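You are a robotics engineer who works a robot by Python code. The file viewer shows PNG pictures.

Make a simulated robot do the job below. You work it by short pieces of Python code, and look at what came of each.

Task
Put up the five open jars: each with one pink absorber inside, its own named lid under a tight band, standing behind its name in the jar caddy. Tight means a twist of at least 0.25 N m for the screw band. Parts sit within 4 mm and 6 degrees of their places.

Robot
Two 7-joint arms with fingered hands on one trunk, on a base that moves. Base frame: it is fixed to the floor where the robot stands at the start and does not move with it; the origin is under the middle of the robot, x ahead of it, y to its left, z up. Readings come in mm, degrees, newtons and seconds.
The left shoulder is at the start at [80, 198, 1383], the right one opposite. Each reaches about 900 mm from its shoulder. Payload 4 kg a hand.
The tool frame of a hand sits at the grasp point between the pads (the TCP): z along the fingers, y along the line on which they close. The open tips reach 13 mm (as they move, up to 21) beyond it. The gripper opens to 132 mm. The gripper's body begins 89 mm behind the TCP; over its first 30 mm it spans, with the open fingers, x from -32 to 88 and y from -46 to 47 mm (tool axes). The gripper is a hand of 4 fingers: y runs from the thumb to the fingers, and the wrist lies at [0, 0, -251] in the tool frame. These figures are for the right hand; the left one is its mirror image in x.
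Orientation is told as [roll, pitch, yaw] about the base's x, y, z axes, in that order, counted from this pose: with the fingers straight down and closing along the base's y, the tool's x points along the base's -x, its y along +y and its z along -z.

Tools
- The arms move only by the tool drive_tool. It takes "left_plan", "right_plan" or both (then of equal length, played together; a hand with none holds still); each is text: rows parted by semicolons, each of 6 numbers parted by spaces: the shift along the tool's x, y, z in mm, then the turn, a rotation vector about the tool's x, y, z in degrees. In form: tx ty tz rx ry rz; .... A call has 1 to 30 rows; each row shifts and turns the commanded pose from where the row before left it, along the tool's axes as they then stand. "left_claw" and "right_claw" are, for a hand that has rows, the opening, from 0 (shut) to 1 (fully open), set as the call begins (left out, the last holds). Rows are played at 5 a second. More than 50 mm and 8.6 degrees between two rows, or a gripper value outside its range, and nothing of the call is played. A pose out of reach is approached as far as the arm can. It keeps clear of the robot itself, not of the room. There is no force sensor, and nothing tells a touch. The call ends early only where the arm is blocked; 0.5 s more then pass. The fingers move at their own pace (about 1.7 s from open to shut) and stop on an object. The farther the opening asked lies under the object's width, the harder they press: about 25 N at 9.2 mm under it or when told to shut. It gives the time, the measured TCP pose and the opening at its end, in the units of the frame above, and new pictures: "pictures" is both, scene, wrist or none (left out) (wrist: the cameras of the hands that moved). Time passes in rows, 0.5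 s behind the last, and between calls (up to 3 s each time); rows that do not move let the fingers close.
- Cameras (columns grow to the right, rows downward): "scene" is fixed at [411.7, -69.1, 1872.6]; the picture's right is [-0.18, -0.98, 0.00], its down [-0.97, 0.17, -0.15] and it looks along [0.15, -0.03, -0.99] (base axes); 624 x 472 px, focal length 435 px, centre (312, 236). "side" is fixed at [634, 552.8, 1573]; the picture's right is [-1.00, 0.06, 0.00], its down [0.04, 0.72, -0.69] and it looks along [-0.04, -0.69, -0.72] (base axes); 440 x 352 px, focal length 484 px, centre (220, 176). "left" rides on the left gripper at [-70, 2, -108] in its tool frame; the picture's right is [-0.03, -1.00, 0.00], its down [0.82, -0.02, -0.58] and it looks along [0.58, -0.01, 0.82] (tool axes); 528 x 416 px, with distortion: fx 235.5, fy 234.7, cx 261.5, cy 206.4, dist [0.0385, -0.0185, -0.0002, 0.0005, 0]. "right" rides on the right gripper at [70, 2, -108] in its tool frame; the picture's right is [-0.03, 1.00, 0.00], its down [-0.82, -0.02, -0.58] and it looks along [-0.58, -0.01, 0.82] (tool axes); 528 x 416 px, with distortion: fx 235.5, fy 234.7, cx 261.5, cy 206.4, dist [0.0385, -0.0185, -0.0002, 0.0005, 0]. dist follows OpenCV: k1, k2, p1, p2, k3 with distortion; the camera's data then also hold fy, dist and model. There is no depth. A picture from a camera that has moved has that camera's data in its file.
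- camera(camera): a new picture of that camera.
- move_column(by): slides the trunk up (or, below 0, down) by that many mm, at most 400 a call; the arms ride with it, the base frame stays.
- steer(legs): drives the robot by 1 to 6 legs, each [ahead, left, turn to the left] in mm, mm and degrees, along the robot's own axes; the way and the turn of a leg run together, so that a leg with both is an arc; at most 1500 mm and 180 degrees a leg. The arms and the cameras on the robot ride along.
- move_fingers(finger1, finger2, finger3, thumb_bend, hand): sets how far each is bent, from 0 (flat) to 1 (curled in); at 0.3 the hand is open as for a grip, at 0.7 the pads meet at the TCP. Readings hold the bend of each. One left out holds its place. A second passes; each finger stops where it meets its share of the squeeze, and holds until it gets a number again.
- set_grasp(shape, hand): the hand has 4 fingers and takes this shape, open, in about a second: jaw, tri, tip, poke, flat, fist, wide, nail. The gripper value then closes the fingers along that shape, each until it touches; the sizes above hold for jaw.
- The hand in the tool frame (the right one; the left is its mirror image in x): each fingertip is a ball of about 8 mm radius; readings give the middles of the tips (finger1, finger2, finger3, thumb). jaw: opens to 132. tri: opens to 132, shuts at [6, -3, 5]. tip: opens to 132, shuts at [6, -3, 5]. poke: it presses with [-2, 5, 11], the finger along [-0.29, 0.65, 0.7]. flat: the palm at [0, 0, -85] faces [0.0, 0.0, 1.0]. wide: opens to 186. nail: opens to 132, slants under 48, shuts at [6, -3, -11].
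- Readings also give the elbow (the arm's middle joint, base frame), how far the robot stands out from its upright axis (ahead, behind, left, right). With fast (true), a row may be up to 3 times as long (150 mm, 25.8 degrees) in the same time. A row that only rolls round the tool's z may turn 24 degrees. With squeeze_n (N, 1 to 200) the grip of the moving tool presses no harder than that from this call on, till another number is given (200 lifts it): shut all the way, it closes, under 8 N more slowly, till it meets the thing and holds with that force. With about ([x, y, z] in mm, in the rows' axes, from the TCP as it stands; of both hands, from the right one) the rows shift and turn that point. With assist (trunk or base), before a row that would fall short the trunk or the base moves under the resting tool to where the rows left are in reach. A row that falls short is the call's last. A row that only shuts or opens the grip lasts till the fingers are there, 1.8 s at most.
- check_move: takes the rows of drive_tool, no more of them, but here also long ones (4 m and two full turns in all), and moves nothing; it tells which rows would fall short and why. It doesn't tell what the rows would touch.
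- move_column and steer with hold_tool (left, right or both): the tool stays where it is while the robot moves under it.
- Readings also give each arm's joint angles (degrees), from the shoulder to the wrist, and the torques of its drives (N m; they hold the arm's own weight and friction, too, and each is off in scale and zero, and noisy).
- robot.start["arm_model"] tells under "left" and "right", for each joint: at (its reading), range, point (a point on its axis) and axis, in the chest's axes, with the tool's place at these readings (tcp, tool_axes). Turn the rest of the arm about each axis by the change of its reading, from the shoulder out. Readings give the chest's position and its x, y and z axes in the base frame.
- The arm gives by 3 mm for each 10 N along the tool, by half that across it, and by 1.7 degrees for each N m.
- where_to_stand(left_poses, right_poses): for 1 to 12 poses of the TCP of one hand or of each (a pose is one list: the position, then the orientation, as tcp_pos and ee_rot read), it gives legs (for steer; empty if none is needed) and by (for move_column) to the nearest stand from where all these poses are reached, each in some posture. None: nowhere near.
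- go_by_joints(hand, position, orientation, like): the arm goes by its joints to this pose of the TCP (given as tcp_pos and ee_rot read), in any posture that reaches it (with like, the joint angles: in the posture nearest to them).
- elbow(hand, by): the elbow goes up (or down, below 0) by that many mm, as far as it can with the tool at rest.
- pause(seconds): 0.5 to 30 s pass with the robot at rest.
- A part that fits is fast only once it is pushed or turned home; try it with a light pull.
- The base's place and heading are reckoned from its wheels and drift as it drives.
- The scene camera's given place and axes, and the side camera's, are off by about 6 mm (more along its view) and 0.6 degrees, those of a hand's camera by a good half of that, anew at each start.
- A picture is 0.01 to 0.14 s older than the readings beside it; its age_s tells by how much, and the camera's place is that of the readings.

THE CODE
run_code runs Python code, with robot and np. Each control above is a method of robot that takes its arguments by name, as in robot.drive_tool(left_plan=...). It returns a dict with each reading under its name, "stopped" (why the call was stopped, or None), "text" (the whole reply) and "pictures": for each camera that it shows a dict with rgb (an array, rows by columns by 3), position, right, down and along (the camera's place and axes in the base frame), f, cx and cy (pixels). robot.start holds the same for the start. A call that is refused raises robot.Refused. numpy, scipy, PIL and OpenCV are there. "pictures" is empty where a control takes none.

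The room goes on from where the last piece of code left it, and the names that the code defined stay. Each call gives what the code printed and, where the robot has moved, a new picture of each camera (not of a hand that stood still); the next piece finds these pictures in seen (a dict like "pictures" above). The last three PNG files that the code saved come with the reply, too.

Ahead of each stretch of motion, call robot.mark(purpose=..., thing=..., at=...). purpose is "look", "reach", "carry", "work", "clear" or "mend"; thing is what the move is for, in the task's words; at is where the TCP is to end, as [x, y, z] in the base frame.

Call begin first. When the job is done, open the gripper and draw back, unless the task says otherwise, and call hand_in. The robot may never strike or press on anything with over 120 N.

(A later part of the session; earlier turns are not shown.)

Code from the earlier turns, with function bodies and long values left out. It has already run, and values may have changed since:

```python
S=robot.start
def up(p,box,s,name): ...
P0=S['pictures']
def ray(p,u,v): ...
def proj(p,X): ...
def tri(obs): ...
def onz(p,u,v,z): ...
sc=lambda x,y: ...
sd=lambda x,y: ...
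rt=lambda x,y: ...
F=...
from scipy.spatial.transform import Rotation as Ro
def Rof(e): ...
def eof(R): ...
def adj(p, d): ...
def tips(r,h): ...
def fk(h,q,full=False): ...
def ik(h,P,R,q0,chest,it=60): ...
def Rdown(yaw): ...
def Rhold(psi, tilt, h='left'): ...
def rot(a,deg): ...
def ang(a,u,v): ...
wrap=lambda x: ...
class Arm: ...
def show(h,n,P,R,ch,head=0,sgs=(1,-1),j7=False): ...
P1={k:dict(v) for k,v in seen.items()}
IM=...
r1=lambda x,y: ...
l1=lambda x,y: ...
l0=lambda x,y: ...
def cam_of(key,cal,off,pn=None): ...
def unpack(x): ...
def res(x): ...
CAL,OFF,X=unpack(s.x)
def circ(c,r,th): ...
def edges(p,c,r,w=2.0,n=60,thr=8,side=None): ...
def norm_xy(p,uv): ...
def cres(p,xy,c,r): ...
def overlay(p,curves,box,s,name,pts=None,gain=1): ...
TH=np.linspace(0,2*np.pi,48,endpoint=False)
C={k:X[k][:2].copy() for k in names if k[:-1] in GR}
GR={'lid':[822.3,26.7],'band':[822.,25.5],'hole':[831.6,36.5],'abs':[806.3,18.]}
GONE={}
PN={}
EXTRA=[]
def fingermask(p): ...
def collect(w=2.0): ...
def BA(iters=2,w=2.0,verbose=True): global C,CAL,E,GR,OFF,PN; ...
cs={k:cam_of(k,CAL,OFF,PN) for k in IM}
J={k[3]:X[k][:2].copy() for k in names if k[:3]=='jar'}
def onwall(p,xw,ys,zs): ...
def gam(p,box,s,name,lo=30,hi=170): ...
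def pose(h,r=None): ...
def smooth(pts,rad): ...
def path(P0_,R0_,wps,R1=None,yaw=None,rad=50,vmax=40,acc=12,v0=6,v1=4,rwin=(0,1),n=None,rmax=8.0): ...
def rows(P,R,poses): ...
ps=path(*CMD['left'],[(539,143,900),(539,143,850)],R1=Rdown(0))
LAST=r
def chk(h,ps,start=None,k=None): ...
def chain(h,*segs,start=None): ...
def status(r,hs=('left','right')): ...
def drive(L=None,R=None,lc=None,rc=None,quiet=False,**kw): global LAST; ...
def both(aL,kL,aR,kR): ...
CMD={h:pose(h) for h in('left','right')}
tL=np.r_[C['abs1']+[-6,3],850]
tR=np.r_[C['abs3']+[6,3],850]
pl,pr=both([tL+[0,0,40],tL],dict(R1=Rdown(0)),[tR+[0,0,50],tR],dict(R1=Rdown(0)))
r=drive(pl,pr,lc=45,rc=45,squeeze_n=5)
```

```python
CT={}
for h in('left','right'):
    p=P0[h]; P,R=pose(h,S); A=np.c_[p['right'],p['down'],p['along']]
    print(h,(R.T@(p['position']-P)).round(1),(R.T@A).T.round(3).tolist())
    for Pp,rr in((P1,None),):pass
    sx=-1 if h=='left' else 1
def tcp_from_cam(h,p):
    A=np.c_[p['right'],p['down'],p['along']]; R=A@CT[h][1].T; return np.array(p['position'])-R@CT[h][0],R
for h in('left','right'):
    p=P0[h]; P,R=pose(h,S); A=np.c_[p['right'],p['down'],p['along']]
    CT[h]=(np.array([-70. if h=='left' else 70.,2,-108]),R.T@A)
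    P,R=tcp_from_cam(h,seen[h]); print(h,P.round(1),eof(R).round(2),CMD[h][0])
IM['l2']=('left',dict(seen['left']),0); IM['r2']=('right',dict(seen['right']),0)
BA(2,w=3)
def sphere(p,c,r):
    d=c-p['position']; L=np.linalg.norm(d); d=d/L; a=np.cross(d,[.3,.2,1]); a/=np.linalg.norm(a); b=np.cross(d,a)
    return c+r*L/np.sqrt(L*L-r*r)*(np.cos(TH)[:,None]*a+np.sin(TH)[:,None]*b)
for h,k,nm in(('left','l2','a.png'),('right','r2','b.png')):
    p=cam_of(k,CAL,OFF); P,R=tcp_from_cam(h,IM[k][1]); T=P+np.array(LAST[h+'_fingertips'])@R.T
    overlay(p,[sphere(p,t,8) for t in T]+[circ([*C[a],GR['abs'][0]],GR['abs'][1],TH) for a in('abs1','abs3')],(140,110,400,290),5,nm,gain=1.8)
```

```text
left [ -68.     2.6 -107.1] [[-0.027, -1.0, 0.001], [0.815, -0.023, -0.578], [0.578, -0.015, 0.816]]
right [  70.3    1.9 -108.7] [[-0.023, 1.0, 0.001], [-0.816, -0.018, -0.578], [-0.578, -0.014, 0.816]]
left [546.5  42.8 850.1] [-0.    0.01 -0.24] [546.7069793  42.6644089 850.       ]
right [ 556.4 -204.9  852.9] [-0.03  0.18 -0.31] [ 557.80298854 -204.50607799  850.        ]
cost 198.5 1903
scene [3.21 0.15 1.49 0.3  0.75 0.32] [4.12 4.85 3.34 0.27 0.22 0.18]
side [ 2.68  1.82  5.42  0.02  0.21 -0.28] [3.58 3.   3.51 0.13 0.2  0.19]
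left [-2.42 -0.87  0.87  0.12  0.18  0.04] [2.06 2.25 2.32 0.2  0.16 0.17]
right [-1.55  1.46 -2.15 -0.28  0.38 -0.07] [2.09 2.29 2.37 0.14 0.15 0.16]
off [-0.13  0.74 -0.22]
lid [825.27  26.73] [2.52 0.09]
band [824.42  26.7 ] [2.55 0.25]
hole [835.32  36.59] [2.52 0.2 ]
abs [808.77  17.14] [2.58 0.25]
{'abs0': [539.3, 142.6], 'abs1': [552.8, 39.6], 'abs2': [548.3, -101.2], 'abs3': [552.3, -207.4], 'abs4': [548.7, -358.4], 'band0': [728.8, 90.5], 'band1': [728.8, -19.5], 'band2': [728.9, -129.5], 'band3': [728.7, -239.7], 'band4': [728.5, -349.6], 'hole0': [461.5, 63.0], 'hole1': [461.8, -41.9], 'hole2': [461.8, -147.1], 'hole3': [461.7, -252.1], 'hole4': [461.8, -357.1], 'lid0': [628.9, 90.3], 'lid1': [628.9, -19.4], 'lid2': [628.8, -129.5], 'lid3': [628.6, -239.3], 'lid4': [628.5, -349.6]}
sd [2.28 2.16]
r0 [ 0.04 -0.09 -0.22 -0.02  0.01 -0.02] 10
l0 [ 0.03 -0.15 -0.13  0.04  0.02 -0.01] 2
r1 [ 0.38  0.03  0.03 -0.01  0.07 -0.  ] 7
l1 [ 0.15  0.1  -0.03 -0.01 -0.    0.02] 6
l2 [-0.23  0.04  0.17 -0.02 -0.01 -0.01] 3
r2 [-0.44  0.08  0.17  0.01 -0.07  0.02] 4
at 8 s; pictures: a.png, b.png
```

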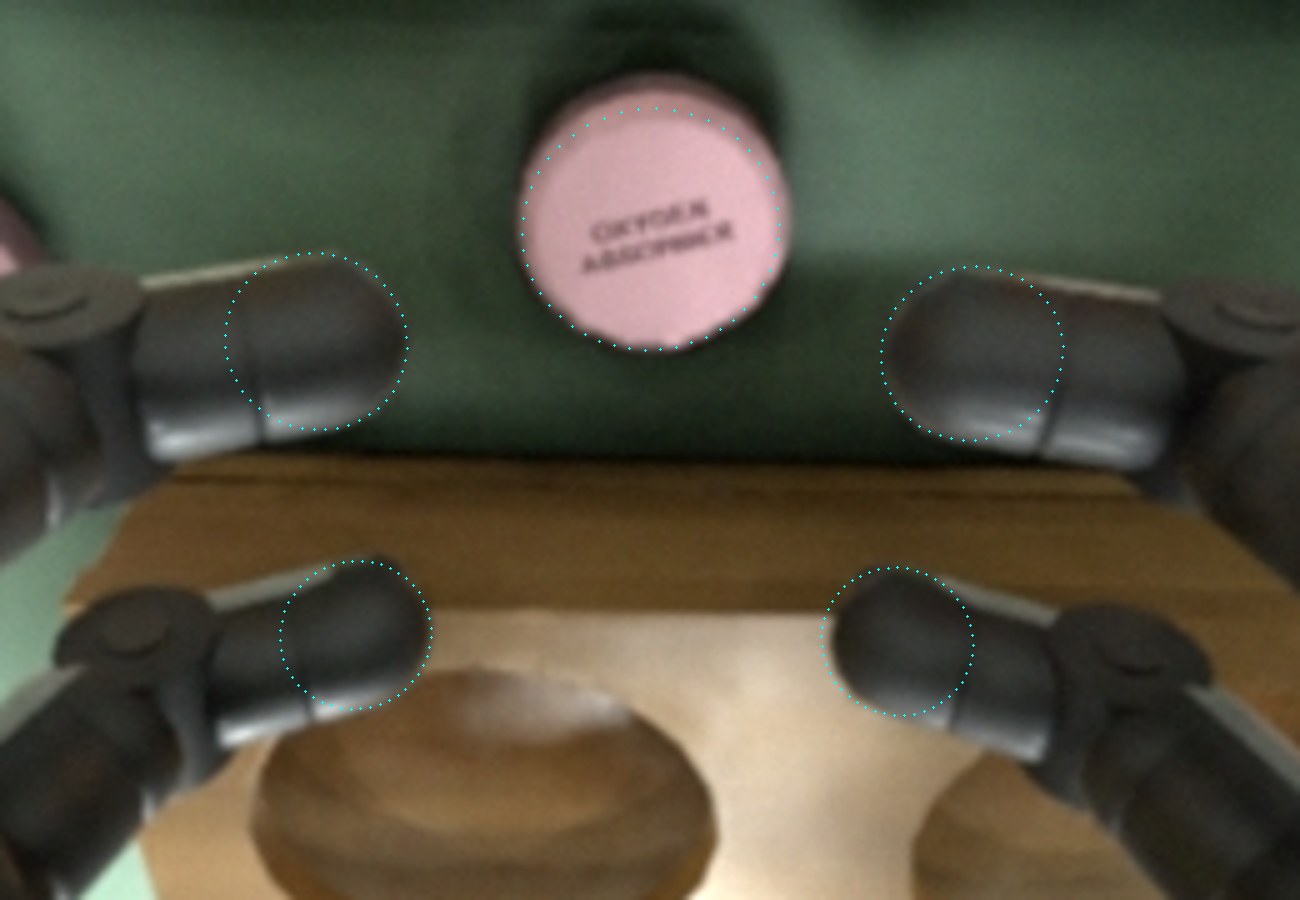

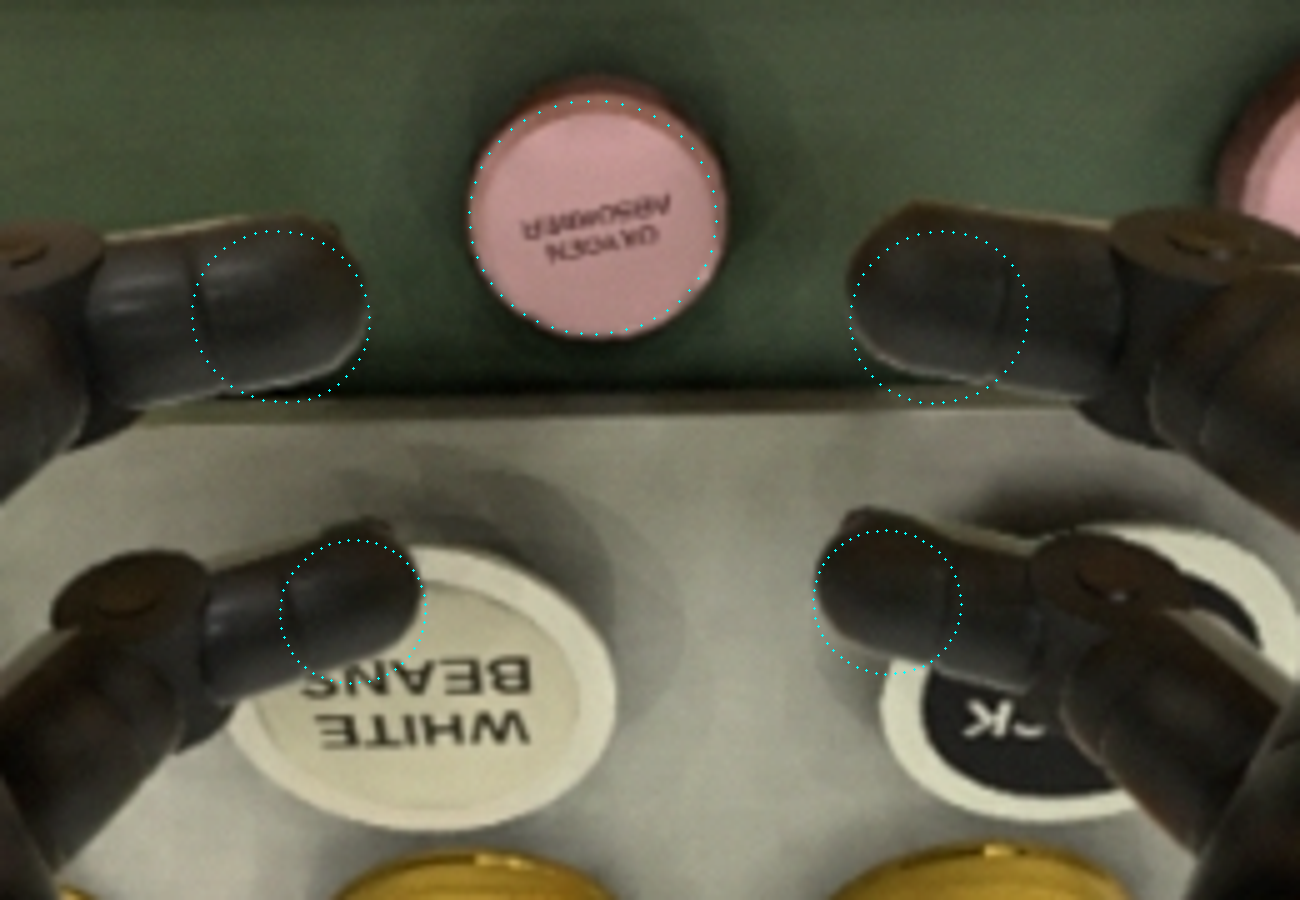

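```python
z5=lambda x,y:(140+x/5-.5,110+y/5-.5)
TIPOBS=[('left',(-18,29.5,-11),z5(319,341)),('left',(-18,-30.2,-11),z5(975,354)),('left',(18,29.5,-11),z5(357,634)),('left',(18,-30,-11),z5(907,641)),
 ('right',(18,-30.8,-11),z5(281,298)),('right',(18,30.5,-11),z5(934,293)),('right',(-18,-30,-11),z5(348,593)),('right',(-18,30.3,-11),z5(887,583))]
def toolcam(h,cal):
    p=dict(P0[h]); p['position']=CT[h][0]; p['right'],p['down'],p['along']=CT[h][1].T; return adj(p,cal[h])
def tipres(cal,cs,cc,gr):
    tc={h:toolcam(h,cal) for h in('left','right')}
    return np.concatenate([(proj(tc[h],np.array(x,float))[0]-uv)/1.2 for h,x,uv in TIPOBS])
EXTRA[:]=[tipres]
BA(1); print((tipres(CAL,0,0,0)*1.2).round(1))
for h in('left','right'): print(toolcam(h,CAL)['position'].round(1))
cs={k:cam_of(k,CAL,OFF,PN) for k in IM}
# table height from the foot of the absorbers
cur=[circ([*C[a],z],rr,TH) for a in('abs2','abs3','abs4') for z,rr in((800,18.),(GR['abs'][0]-2,18.))]
overlay(cs['r2'],cur,(0,100,110,200),9,'a.png',gain=2.5)
overlay(cs['r2'],cur,(360,90,470,190),9,'b.png',gain=2.5)
```

```text
cost 70.5 1856
scene [ 2.73 -0.15  1.76  0.35  0.75  0.17] [3.92 4.77 1.86 0.26 0.21 0.14]
side [ 3.29  1.1   5.5  -0.01  0.11 -0.38] [2.89 2.25 2.24 0.12 0.17 0.16]
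left [-3.06 -0.61  0.41  0.25  0.28 -0.04] [0.44 0.48 0.7  0.18 0.15 0.14]
right [-1.54  3.44 -1.7  -0.26  0.5  -0.2 ] [0.4  0.41 0.72 0.13 0.12 0.12]
off [-0.39  0.37 -0.24]
lid [826.12  26.7 ] [0.74 0.07]
band [825.16  26.64] [0.89 0.23]
hole [836.07  36.56] [0.77 0.18]
abs [809.51  17.15] [0.87 0.25]
{'abs0': [539.8, 142.6], 'abs1': [553.5, 39.8], 'abs2': [549.4, -100.9], 'abs3': [553.6, -207.0], 'abs4': [550.5, -357.9], 'band0': [729.3, 91.0], 'band1': [729.5, -18.9], 'band2': [729.8, -128.8], 'band3': [730.0, -238.8], 'band4': [730.2, -348.7], 'hole0': [462.4, 63.0], 'hole1': [462.9, -41.8], 'hole2': [463.1, -147.0], 'hole3': [463.3, -252.0], 'hole4': [463.6, -356.9], 'lid0': [629.3, 90.7], 'lid1': [629.6, -18.9], 'lid2': [629.8, -128.9], 'lid3': [630.0, -238.7], 'lid4': [630.2, -349.0]}
sd [0.8  0.71]
r0 [ 0.05 -0.09 -0.24 -0.02  0.02 -0.02] 10
l0 [ 0.05 -0.16 -0.13  0.04  0.02 -0.01] 2
r1 [ 0.42  0.04  0.08 -0.01  0.07 -0.01] 8
l1 [ 0.18  0.14 -0.14 -0.01  0.01 -0.  ] 7
l2 [-0.15 -0.08  0.07 -0.01 -0.   -0.  ] 3
r2 [-0.38 -0.15  0.13  0.04 -0.05  0.02] 4
[ 0.9 -0.1 -0.9  0.5  0.5 -0.4 -1.2  0.4  0.   1.   0.1 -0.1 -0.5 -0.1
 -0.3  0.4]
[ -70.2    5.1 -107.3]
[  68.2    0.4 -111.4]
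at 8 s; pictures: a.png, b.png
```

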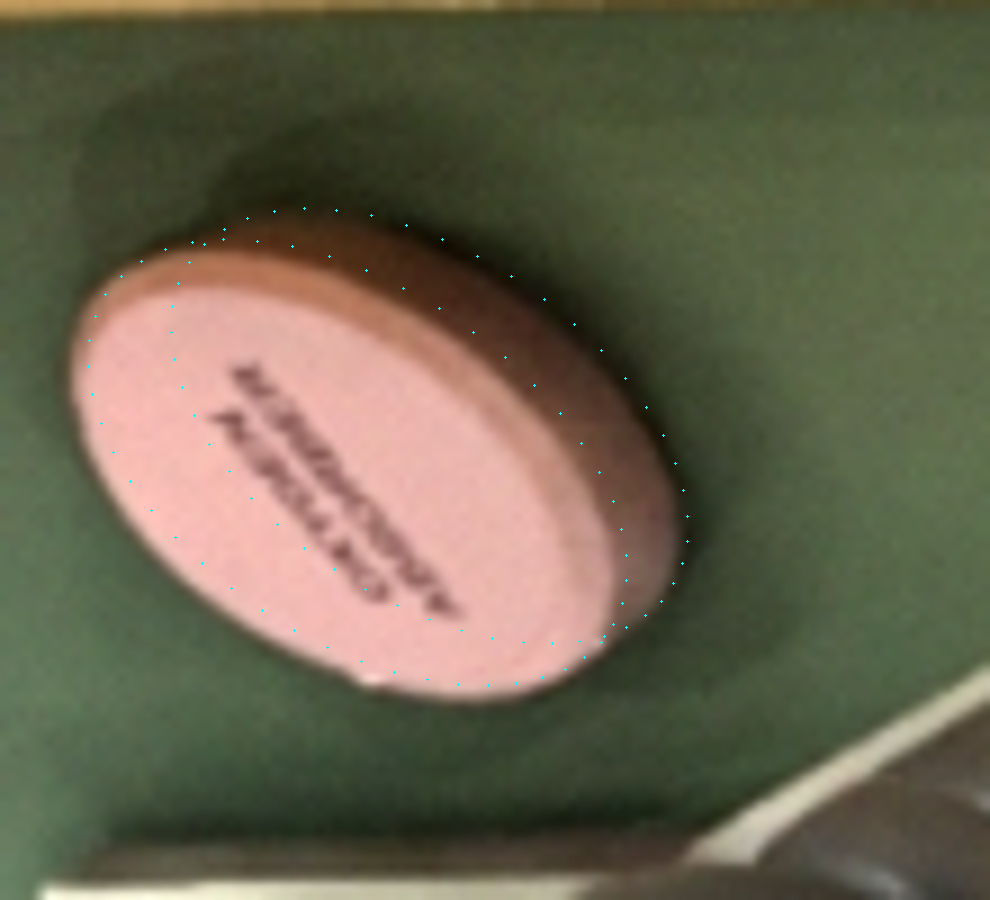

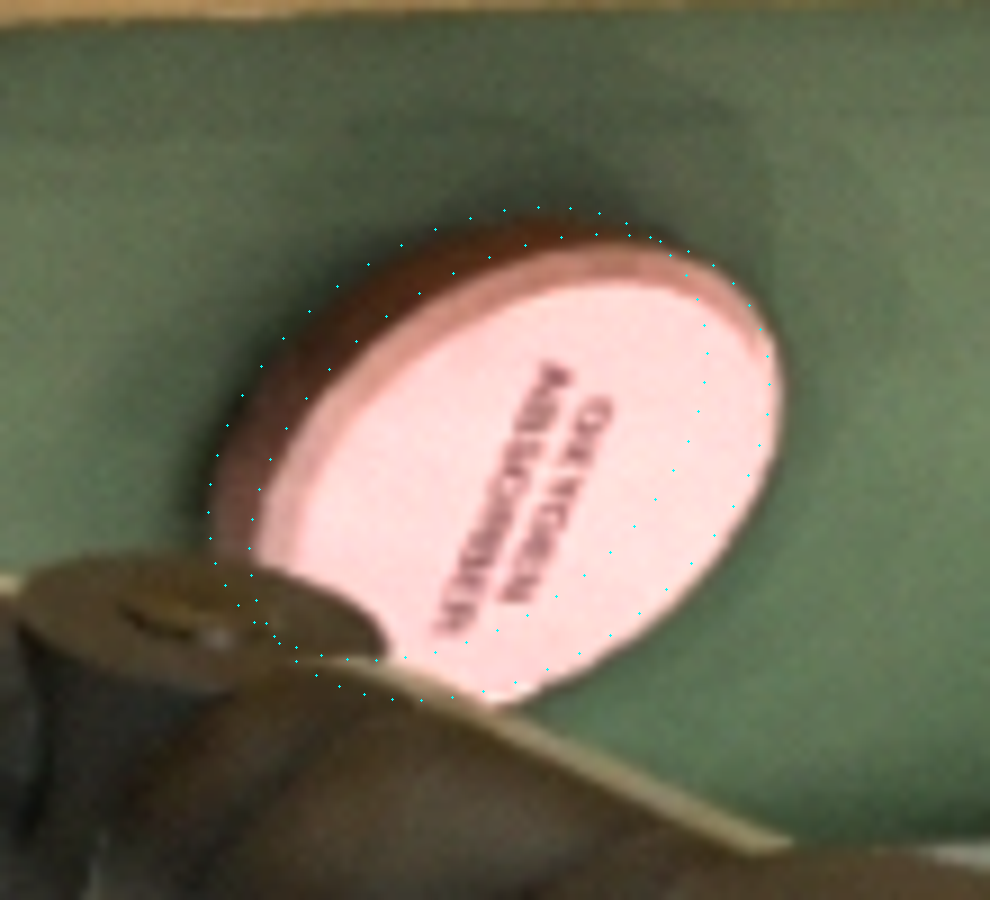

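```python
tL=np.r_[C['abs1'],798.5]; tR=np.r_[C['abs3']+[0.7,0],797.5]
kw=dict(vmax=16,acc=5,v0=5,v1=2,rad=15)
pl,pr=both([tL+[0,0,20],tL],kw,[tR+[0,0,20],tR],kw)
r=drive(pl,pr,pictures='wrist')
for h in('left','right'):
    p=r['pictures'][h]; P,R=pose(h,r); print(h,(R.T@(p['position']-P)).round(2),tcp_from_cam(h,p)[0].round(1),eof(tcp_from_cam(h,p)[1]).round(2))
```

```text
NOTE ["left joints allow a turn about the tool's z of: [50.0, -300.0]", "right joints allow a turn about the tool's z of: [100.0, -250.0]"]
t 9.5 stopped None chest [193.8, -115.3, 1344.3]
  left [553.7, 40.3, 798.6] [0.0, 0.2, -0.1] err [0.2, 0.5, 0.1] [0.0, 0.2, -0.1] w 43.1 
    q [-8.2, -40.7, 58.7, 75.5, 142.1, 114.6, -119.7] tq [-0.57, 4.24, 7.81, 7.07, 0.17, -0.3, -0.22] 
    tips [[-17.9, 29.4, -11.2], [18.1, 29.3, -11.2], [17.5, -29.6, -11.2], [-17.7, -30.7, -10.2]]
  right [553.7, -207.8, 797.6] [0.1, 0.1, -0.3] err [-0.6, -0.8, 0.1] [0.1, 0.1, -0.3] w 44.0 
    q [-20.8, -29.2, 43.3, 83.8, 138.4, 121.2, 69.3] tq [-0.03, 3.08, 7.9, 8.41, 0.02, -0.08, 0.07] 
    tips [[17.5, 30.7, -11.1], [-18.2, 30.2, -10.9], [-18.5, -29.6, -10.7], [18.1, -31.3, -10.3]]
left [ -69.82    3.22 -108.64] [553.7  41.5 799.1] [-0.09  0.09 -0.24]
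right [  69.71    3.83 -109.07] [ 553.9 -206.2  798.6] [-0.07  0.15 -0.24]
at 10 s; pictures: scene, right, left, side
```

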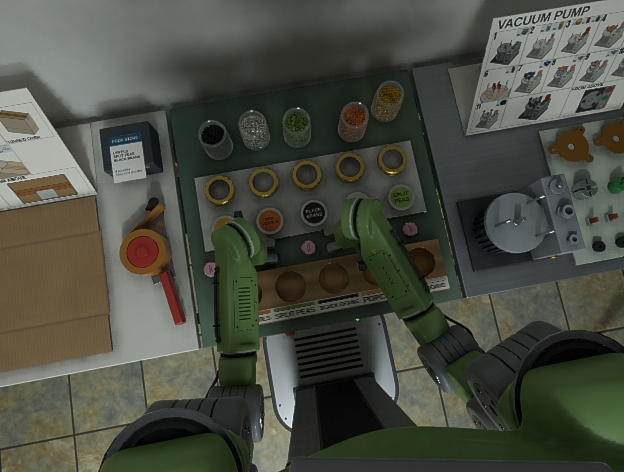

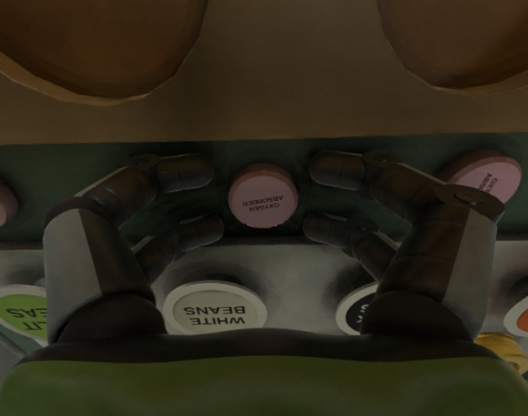

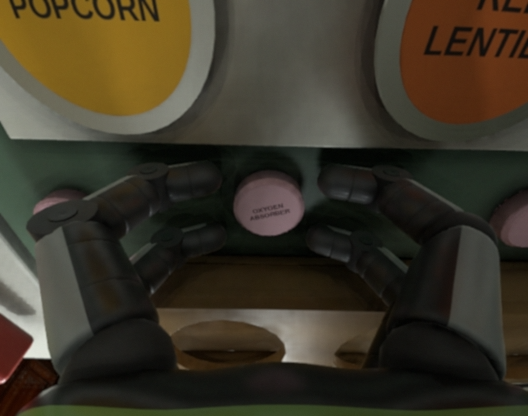

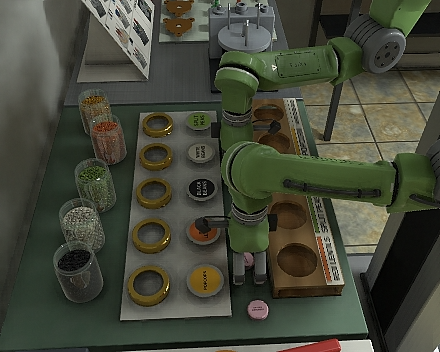

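```python
def still(h,n,dz=0): 
    P,R=CMD[h]; return [(P+[0,0,dz],R)]*n
r=drive(still('left',4,-1.5),still('right',4,-0.7),lc=0,rc=0,squeeze_n=6)
robot.mark(purpose="carry",thing="pink absorbers",at=[853,-22,897])
def lift(h,dz,step=8):
    P,R=CMD[h]; n=int(np.ceil(abs(dz)/step)); return [(P+[0,0,dz*(i+1)/n],R) for i in range(n)]
r=drive(lift('left',24),lift('right',24))
```

```text
NOTE ["left joints allow a turn about the tool's z of: [50.0, -300.0]", "right joints allow a turn about the tool's z of: [100.0, -250.0]"]
t 10.8 stopped None chest [193.8, -115.3, 1344.3]
  left [553.6, 40.1, 798.0] [0.0, 0.2, -0.2] err [0.1, 0.3, 1.0] [0.0, 0.2, -0.2] w 19.2 
    q [-8.1, -40.7, 58.5, 75.5, 142.3, 114.2, -119.6] tq [-0.23, 3.46, 7.68, 7.21, 0.0, -0.19, -0.28] 
    tips [[-18.5, 16.2, -10.1], [18.7, 15.0, -11.6], [17.3, -15.5, -10.1], [-18.2, -19.3, -9.5]]
  right [554.9, -208.1, 797.3] [0.1, 0.1, -0.3] err [0.6, -1.1, 0.5] [0.1, 0.1, -0.3] w 20.9 
    q [-20.8, -29.0, 43.2, 83.7, 138.5, 121.1, 69.3] tq [0.02, 3.17, 7.89, 7.99, -0.03, 0.03, 0.03] 
    tips [[18.4, 17.2, -10.6], [-17.9, 15.7, -11.0], [-17.7, -16.2, -10.5], [17.2, -18.6, -10.6]]
NOTE ["left joints allow a turn about the tool's z of: [50.0, -300.0]", "right joints allow a turn about the tool's z of: [110.0, -250.0]"]
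t 11.9 stopped None chest [193.8, -115.3, 1344.3]
  left [553.3, 39.2, 821.3] [-0.1, -0.1, -0.2] err [-0.2, -0.6, 0.3] [-0.1, -0.1, -0.2] w 15.4 
    q [-8.3, -42.9, 62.0, 77.2, 139.8, 118.8, -121.9] tq [0.09, 4.74, 8.43, 6.84, -0.03, -0.13, -0.28] 
    tips [[-18.3, 15.9, -10.5], [18.0, 13.0, -10.9], [17.3, -14.0, -11.1], [-17.7, -17.9, -11.6]]
  right [554.7, -207.5, 821.5] [0.1, 0.1, -0.3] err [0.4, -0.5, 0.7] [0.1, 0.1, -0.3] w 16.1 
    q [-20.8, -30.9, 47.1, 85.3, 135.2, 126.6, 65.9] tq [-0.14, 3.37, 8.05, 7.62, -0.08, 0.06, 0.05] 
    tips [[18.0, 15.7, -11.6], [-18.8, 13.7, -12.3], [-16.9, -14.2, -11.4], [19.0, -17.9, -11.1]]
at 12 s; pictures: scene, right, left, side
```

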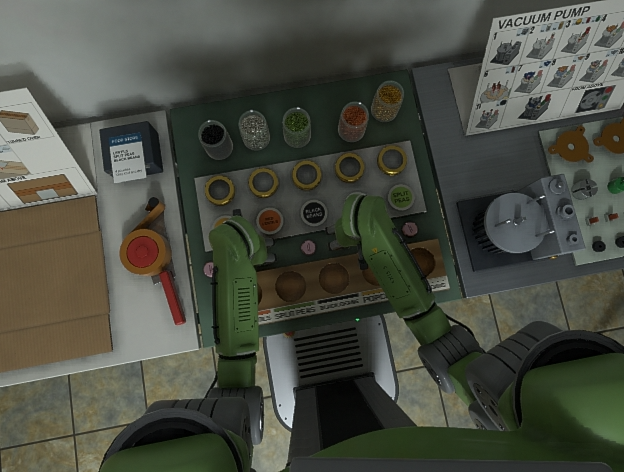

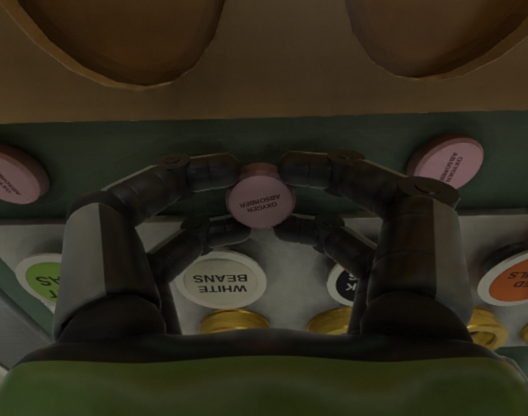

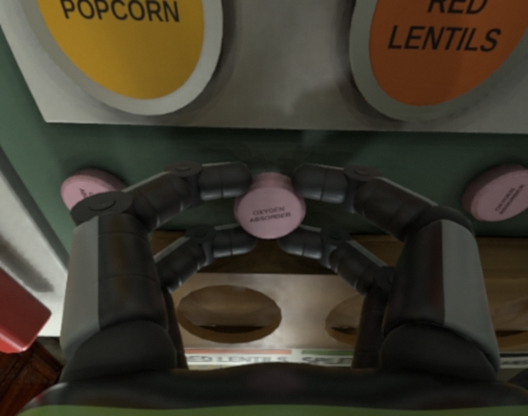

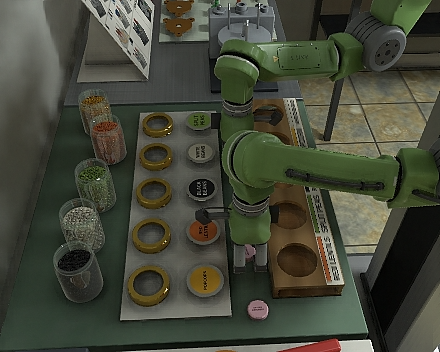

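```python
for k in J: J[k]=tri([(cs['sc0'],F['jar'+k][0]),(cs['sd0'],F['jar'+k][1])])[0]
print({k:v.round(1) for k,v in J.items()})
J={k:v[:2] for k,v in J.items()}
def over(h,xy,z,zlift=None):
    P=CMD[h][0]; return [np.r_[P[:2],zlift or z],np.r_[xy,z]]
PL=CMD['left'][0]; PR=CMD['right'][0]
aL=[np.r_[PL[:2],865],np.r_[J['W']-[85,-10],932],np.r_[J['W'],928]]
aR=[np.r_[PR[:2],865],np.r_[J['R']-[85,-10],932],np.r_[J['R'],928]]
kw=dict(vmax=34,acc=8,rad=40,R1=Rdown(0))
pl,pr=both(aL,kw,aR,kw); chk('left',pl); chk('right',pr)
r=drive(pl,pr)
```

```text
{'G': array([ 843.4, -124.1,  892.9]), 'K': array([847.1,  77.2, 891.4]), 'R': array([ 833.8, -264.7,  893.4]), 'W': array([854. , -20. , 891.6]), 'Y': array([ 870. , -358.9,  895.1])}
left 14 1 every row is in reach
right 14 1 every row is in reach
NOTE ["left joints allow a turn about the tool's z of: [60.0, -290.0]", "right joints allow a turn about the tool's z of: [120.0, -230.0]"]
t 15.3 stopped None chest [197.0, -116.6, 1346.1]
  left [853.8, -20.9, 930.1] [-0.1, -0.1, -0.1] err [-0.2, -0.9, 2.1] [-0.1, -0.1, -0.1] w 15.4 
    q [-9.9, 40.2, 28.1, 27.5, 140.4, 117.5, -119.6] tq [-0.37, 18.95, 11.22, 6.94, 0.17, -0.24, -0.22] 
    tips [[-17.7, 15.0, -10.5], [17.9, 11.1, -12.1], [17.3, -14.0, -11.1], [-17.7, -17.9, -11.6]]
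  right [835.8, -265.9, 928.0] [0.0, 0.0, 0.3] err [2.0, -1.2, 0.0] [0.0, -0.0, 0.3] w 14.8 
    q [-5.3, 31.6, 32.9, 35.7, 136.4, 124.3, 51.3] tq [-0.03, 12.2, 10.68, 8.56, 0.01, -0.1, 0.07] 
    tips [[18.0, 15.7, -11.6], [-18.0, 11.9, -12.2], [-17.7, -13.0, -11.6], [18.8, -18.1, -10.7]]
at 15 s; pictures: scene, right, left, side
```

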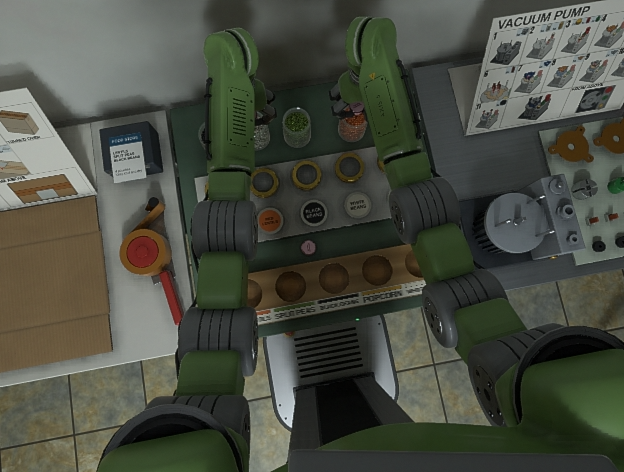

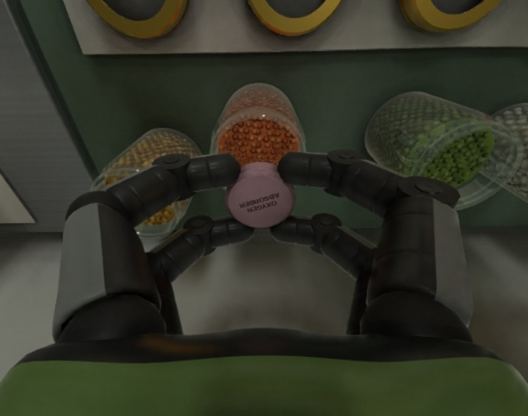

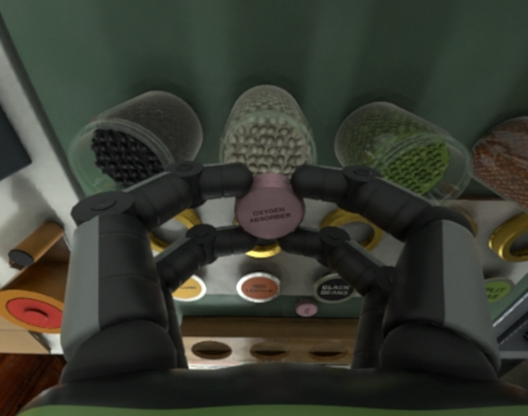

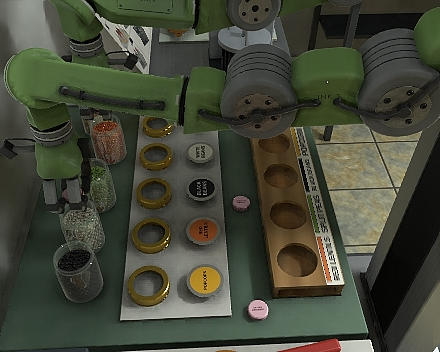

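```python
IM['l3']=('left',dict(seen['left']),0); IM['r3']=('right',dict(seen['right']),0)
GONE['l3']=GONE['r3']=('abs1','abs3')
def jarcurves(ks,zt=893,rt=32): 
    return [c for k in ks for c in(circ([*J[k],zt],rt,TH),circ([*J[k],802],34,TH))]
pl_=cam_of('l3',CAL,OFF); pr_=cam_of('r3',CAL,OFF)
lab=[circ([*C[k],GR[k[:-1]][0]],GR[k[:-1]][1],TH) for k in C if k[:-1] in('lid','band')]
overlay(pl_,jarcurves('KWGR')+lab,(60,70,528,320),3,'a.png',gain=1.6)
overlay(pr_,jarcurves('WGRY')+lab,(70,0,528,250),3,'b.png',gain=2.2)
```

```text
at 15 s; pictures: a.png, b.png
```

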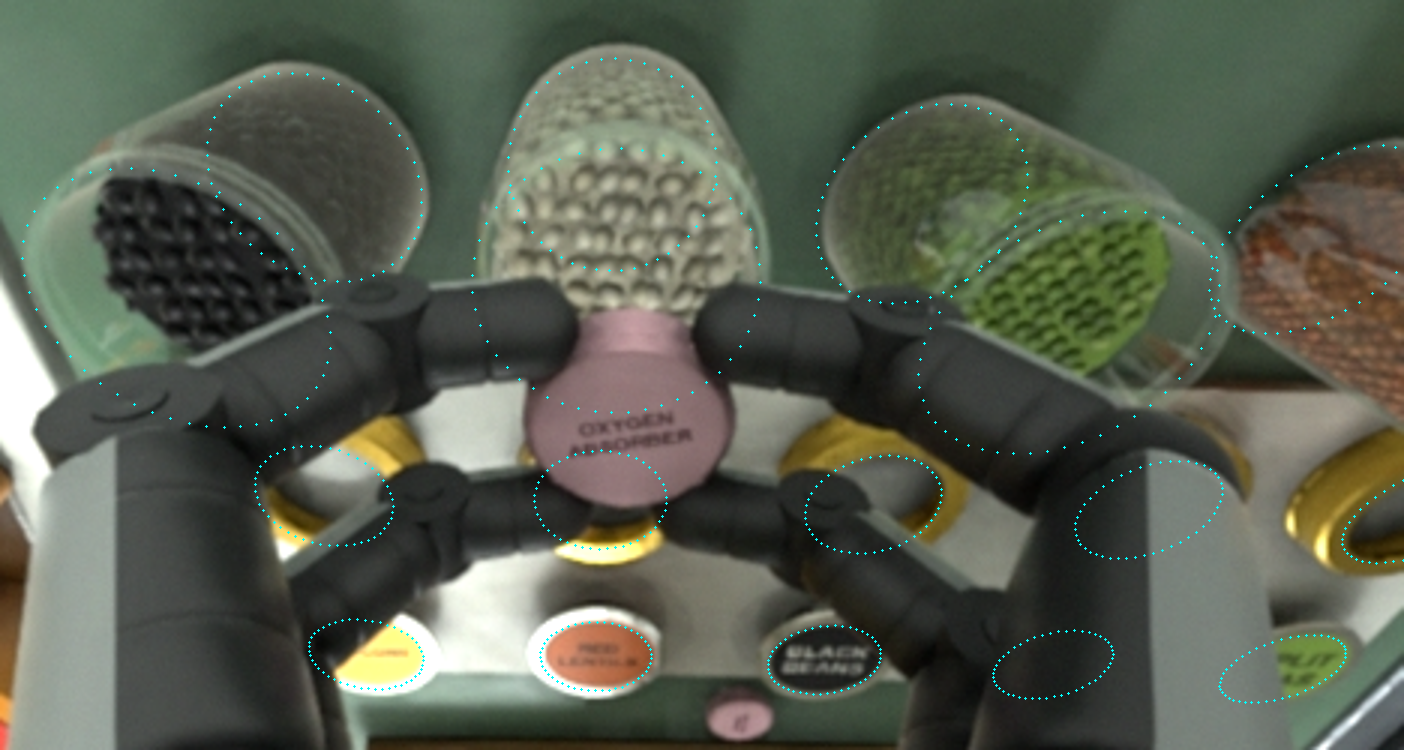

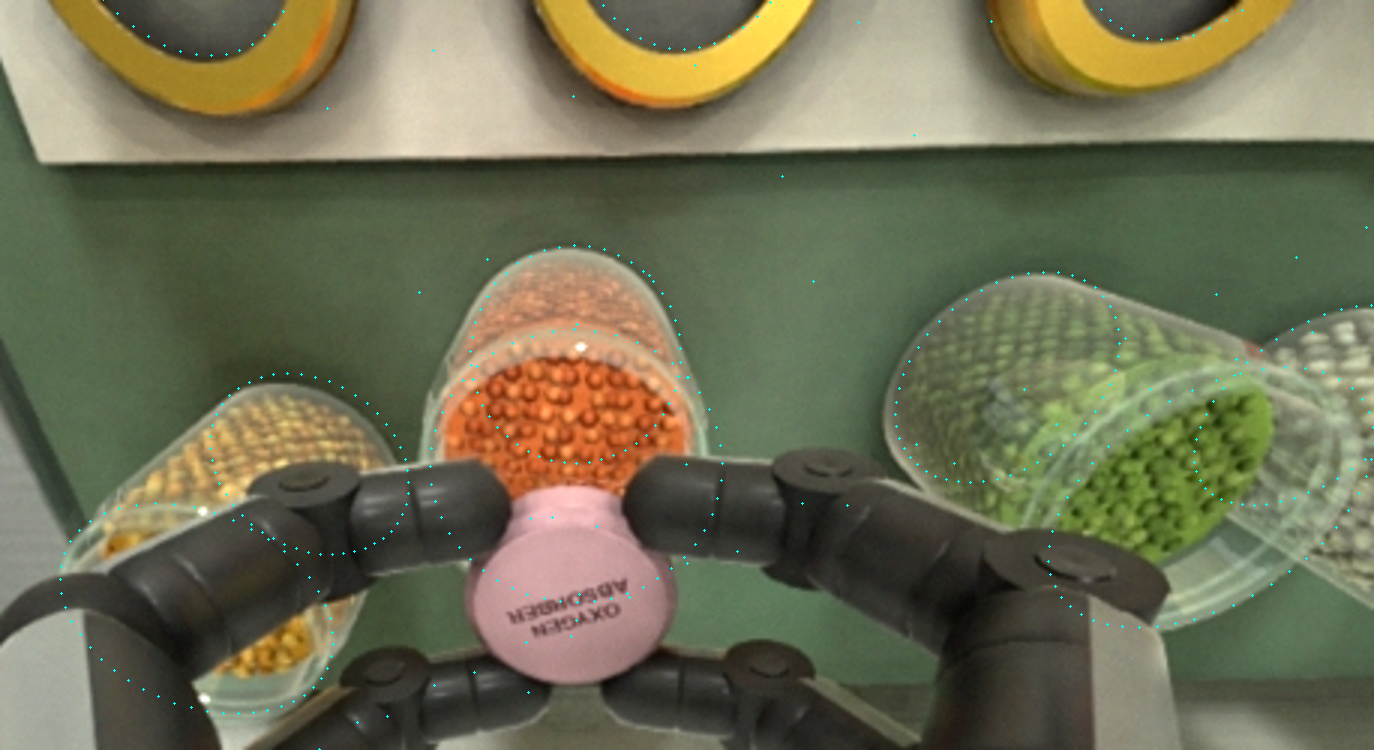

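```python
kw=dict(vmax=12,acc=4,v0=5,v1=3)
pl,pr=both([np.r_[J['W']+[2,0],897]],kw,[np.r_[J['R']+[0,0],898]],kw)
r=drive(pl,pr)
robot.mark(purpose="clear",thing="pink absorbers",at=[856,-20,897])
r=drive(still('left',2),still('right',2),lc=45,rc=45)
```

```text
NOTE ["left joints allow a turn about the tool's z of: [60.0, -290.0]", "right joints allow a turn about the tool's z of: [120.0, -230.0]"]
t 17.3 stopped None chest [197.1, -116.6, 1346.0]
  left [856.1, -21.0, 898.0] [-0.1, -0.2, -0.1] err [0.1, -1.0, 1.0] [-0.1, -0.2, -0.1] w 15.4 
    q [-9.7, 42.7, 21.6, 26.9, 144.1, 110.7, -116.1] tq [0.12, 19.87, 10.56, 6.44, 0.08, -0.33, -0.24] 
    tips [[-17.7, 15.0, -10.5], [17.9, 11.1, -12.1], [17.3, -14.0, -11.1], [-17.7, -17.9, -11.6]]
  right [834.3, -263.5, 898.1] [0.0, 0.0, 0.3] err [0.5, 1.2, 0.1] [0.0, -0.0, 0.3] w 14.8 
    q [-5.3, 31.7, 28.7, 36.4, 139.4, 119.2, 54.4] tq [-0.06, 12.47, 10.99, 8.32, -0.05, -0.05, 0.05] 
    tips [[18.0, 15.7, -11.6], [-18.0, 11.9, -12.2], [-17.7, -13.0, -11.6], [18.8, -18.1, -10.7]]
NOTE ["left joints allow a turn about the tool's z of: [60.0, -290.0]", "right joints allow a turn about the tool's z of: [120.0, -230.0]"]
t 18.9 stopped None chest [197.2, -116.7, 1346.0]
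  left [856.4, -21.1, 898.1] [-0.1, -0.2, -0.1] err [0.4, -1.1, 1.1] [-0.1, -0.2, -0.1] w 43.3 
    q [-9.7, 42.8, 21.5, 26.9, 144.1, 110.6, -116.1] tq [0.02, 19.47, 10.88, 6.89, 0.06, -0.23, -0.33] 
    tips [[-18.7, 30.5, -9.6], [18.4, 30.1, -11.2], [17.8, -31.8, -10.3], [-18.5, -30.8, -11.0]]
  right [834.6, -263.6, 898.3] [0.0, 0.0, 0.3] err [0.8, 1.1, 0.3] [0.0, -0.0, 0.3] w 43.6 
    q [-5.3, 31.7, 28.7, 36.4, 139.5, 119.2, 54.4] tq [-0.06, 12.27, 10.76, 8.08, -0.07, 0.02, 0.05] 
    tips [[18.9, 31.0, -10.9], [-18.5, 29.7, -11.3], [-18.2, -30.1, -10.0], [19.3, -31.0, -10.9]]
at 19 s; pictures: scene, right, left, side
```

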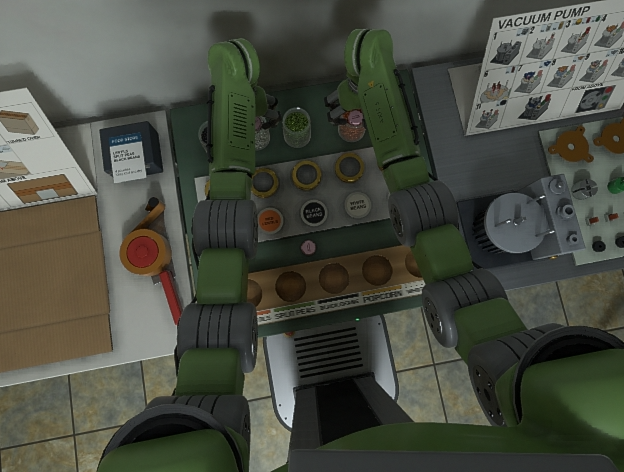

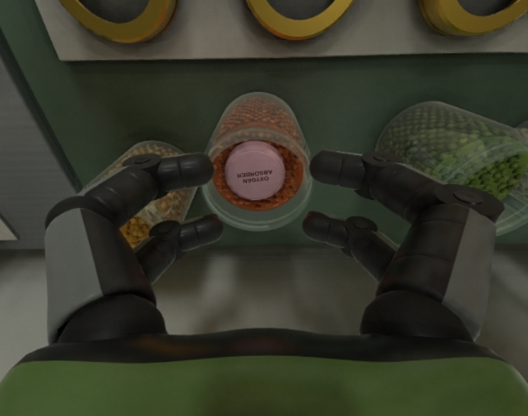

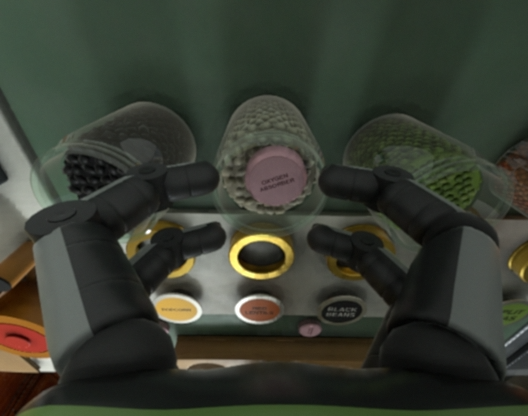

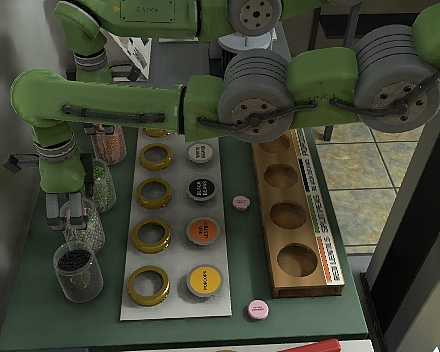

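```python
IM['l4']=('left',dict(seen['left']),0); IM['r4']=('right',dict(seen['right']),0)
GONE['l4']=GONE['r4']=('abs1','abs3')
def avg(cam,n=6):
    ps=[robot.camera(camera=cam)['pictures'][cam] for _ in range(n)]
    p=dict(ps[0]); p['rgb']=np.mean([q['rgb'] for q in ps],0); return p,ps
for h,k in(('left','l4'),('right','r4')):
    p,ps=avg(h,5); print(h,[np.round(q['position'],1).tolist() for q in ps],IM[k][1]['position'])
    IM[k]=(h,p,0)
pl_=cam_of('l4',CAL,OFF); pr_=cam_of('r4',CAL,OFF)
overlay(pl_,jarcurves('W'),(195,85,345,245),7,'a.png',gain=1.7)
overlay(pr_,jarcurves('R'),(185,85,335,245),7,'b.png',gain=2.4)
overlay(pl_,jarcurves('KG'),(20,85,528,245),3,'c.png',gain=1.8)
```

```text
left [[925.4, -19.3, 1006.1], [925.4, -19.3, 1006.1], [925.4, -19.3, 1006.1], [925.4, -19.3, 1006.1], [925.4, -19.3, 1006.1]] [ 925.4  -19.3 1006.1]
right [[764.1, -261.7, 1006.6], [764.1, -261.7, 1006.6], [764.1, -261.7, 1006.6], [764.1, -261.7, 1006.6], [764.1, -261.7, 1006.6]] [ 764.1 -261.7 1006.6]
at 19 s; pictures: a.png, b.png, c.png
```

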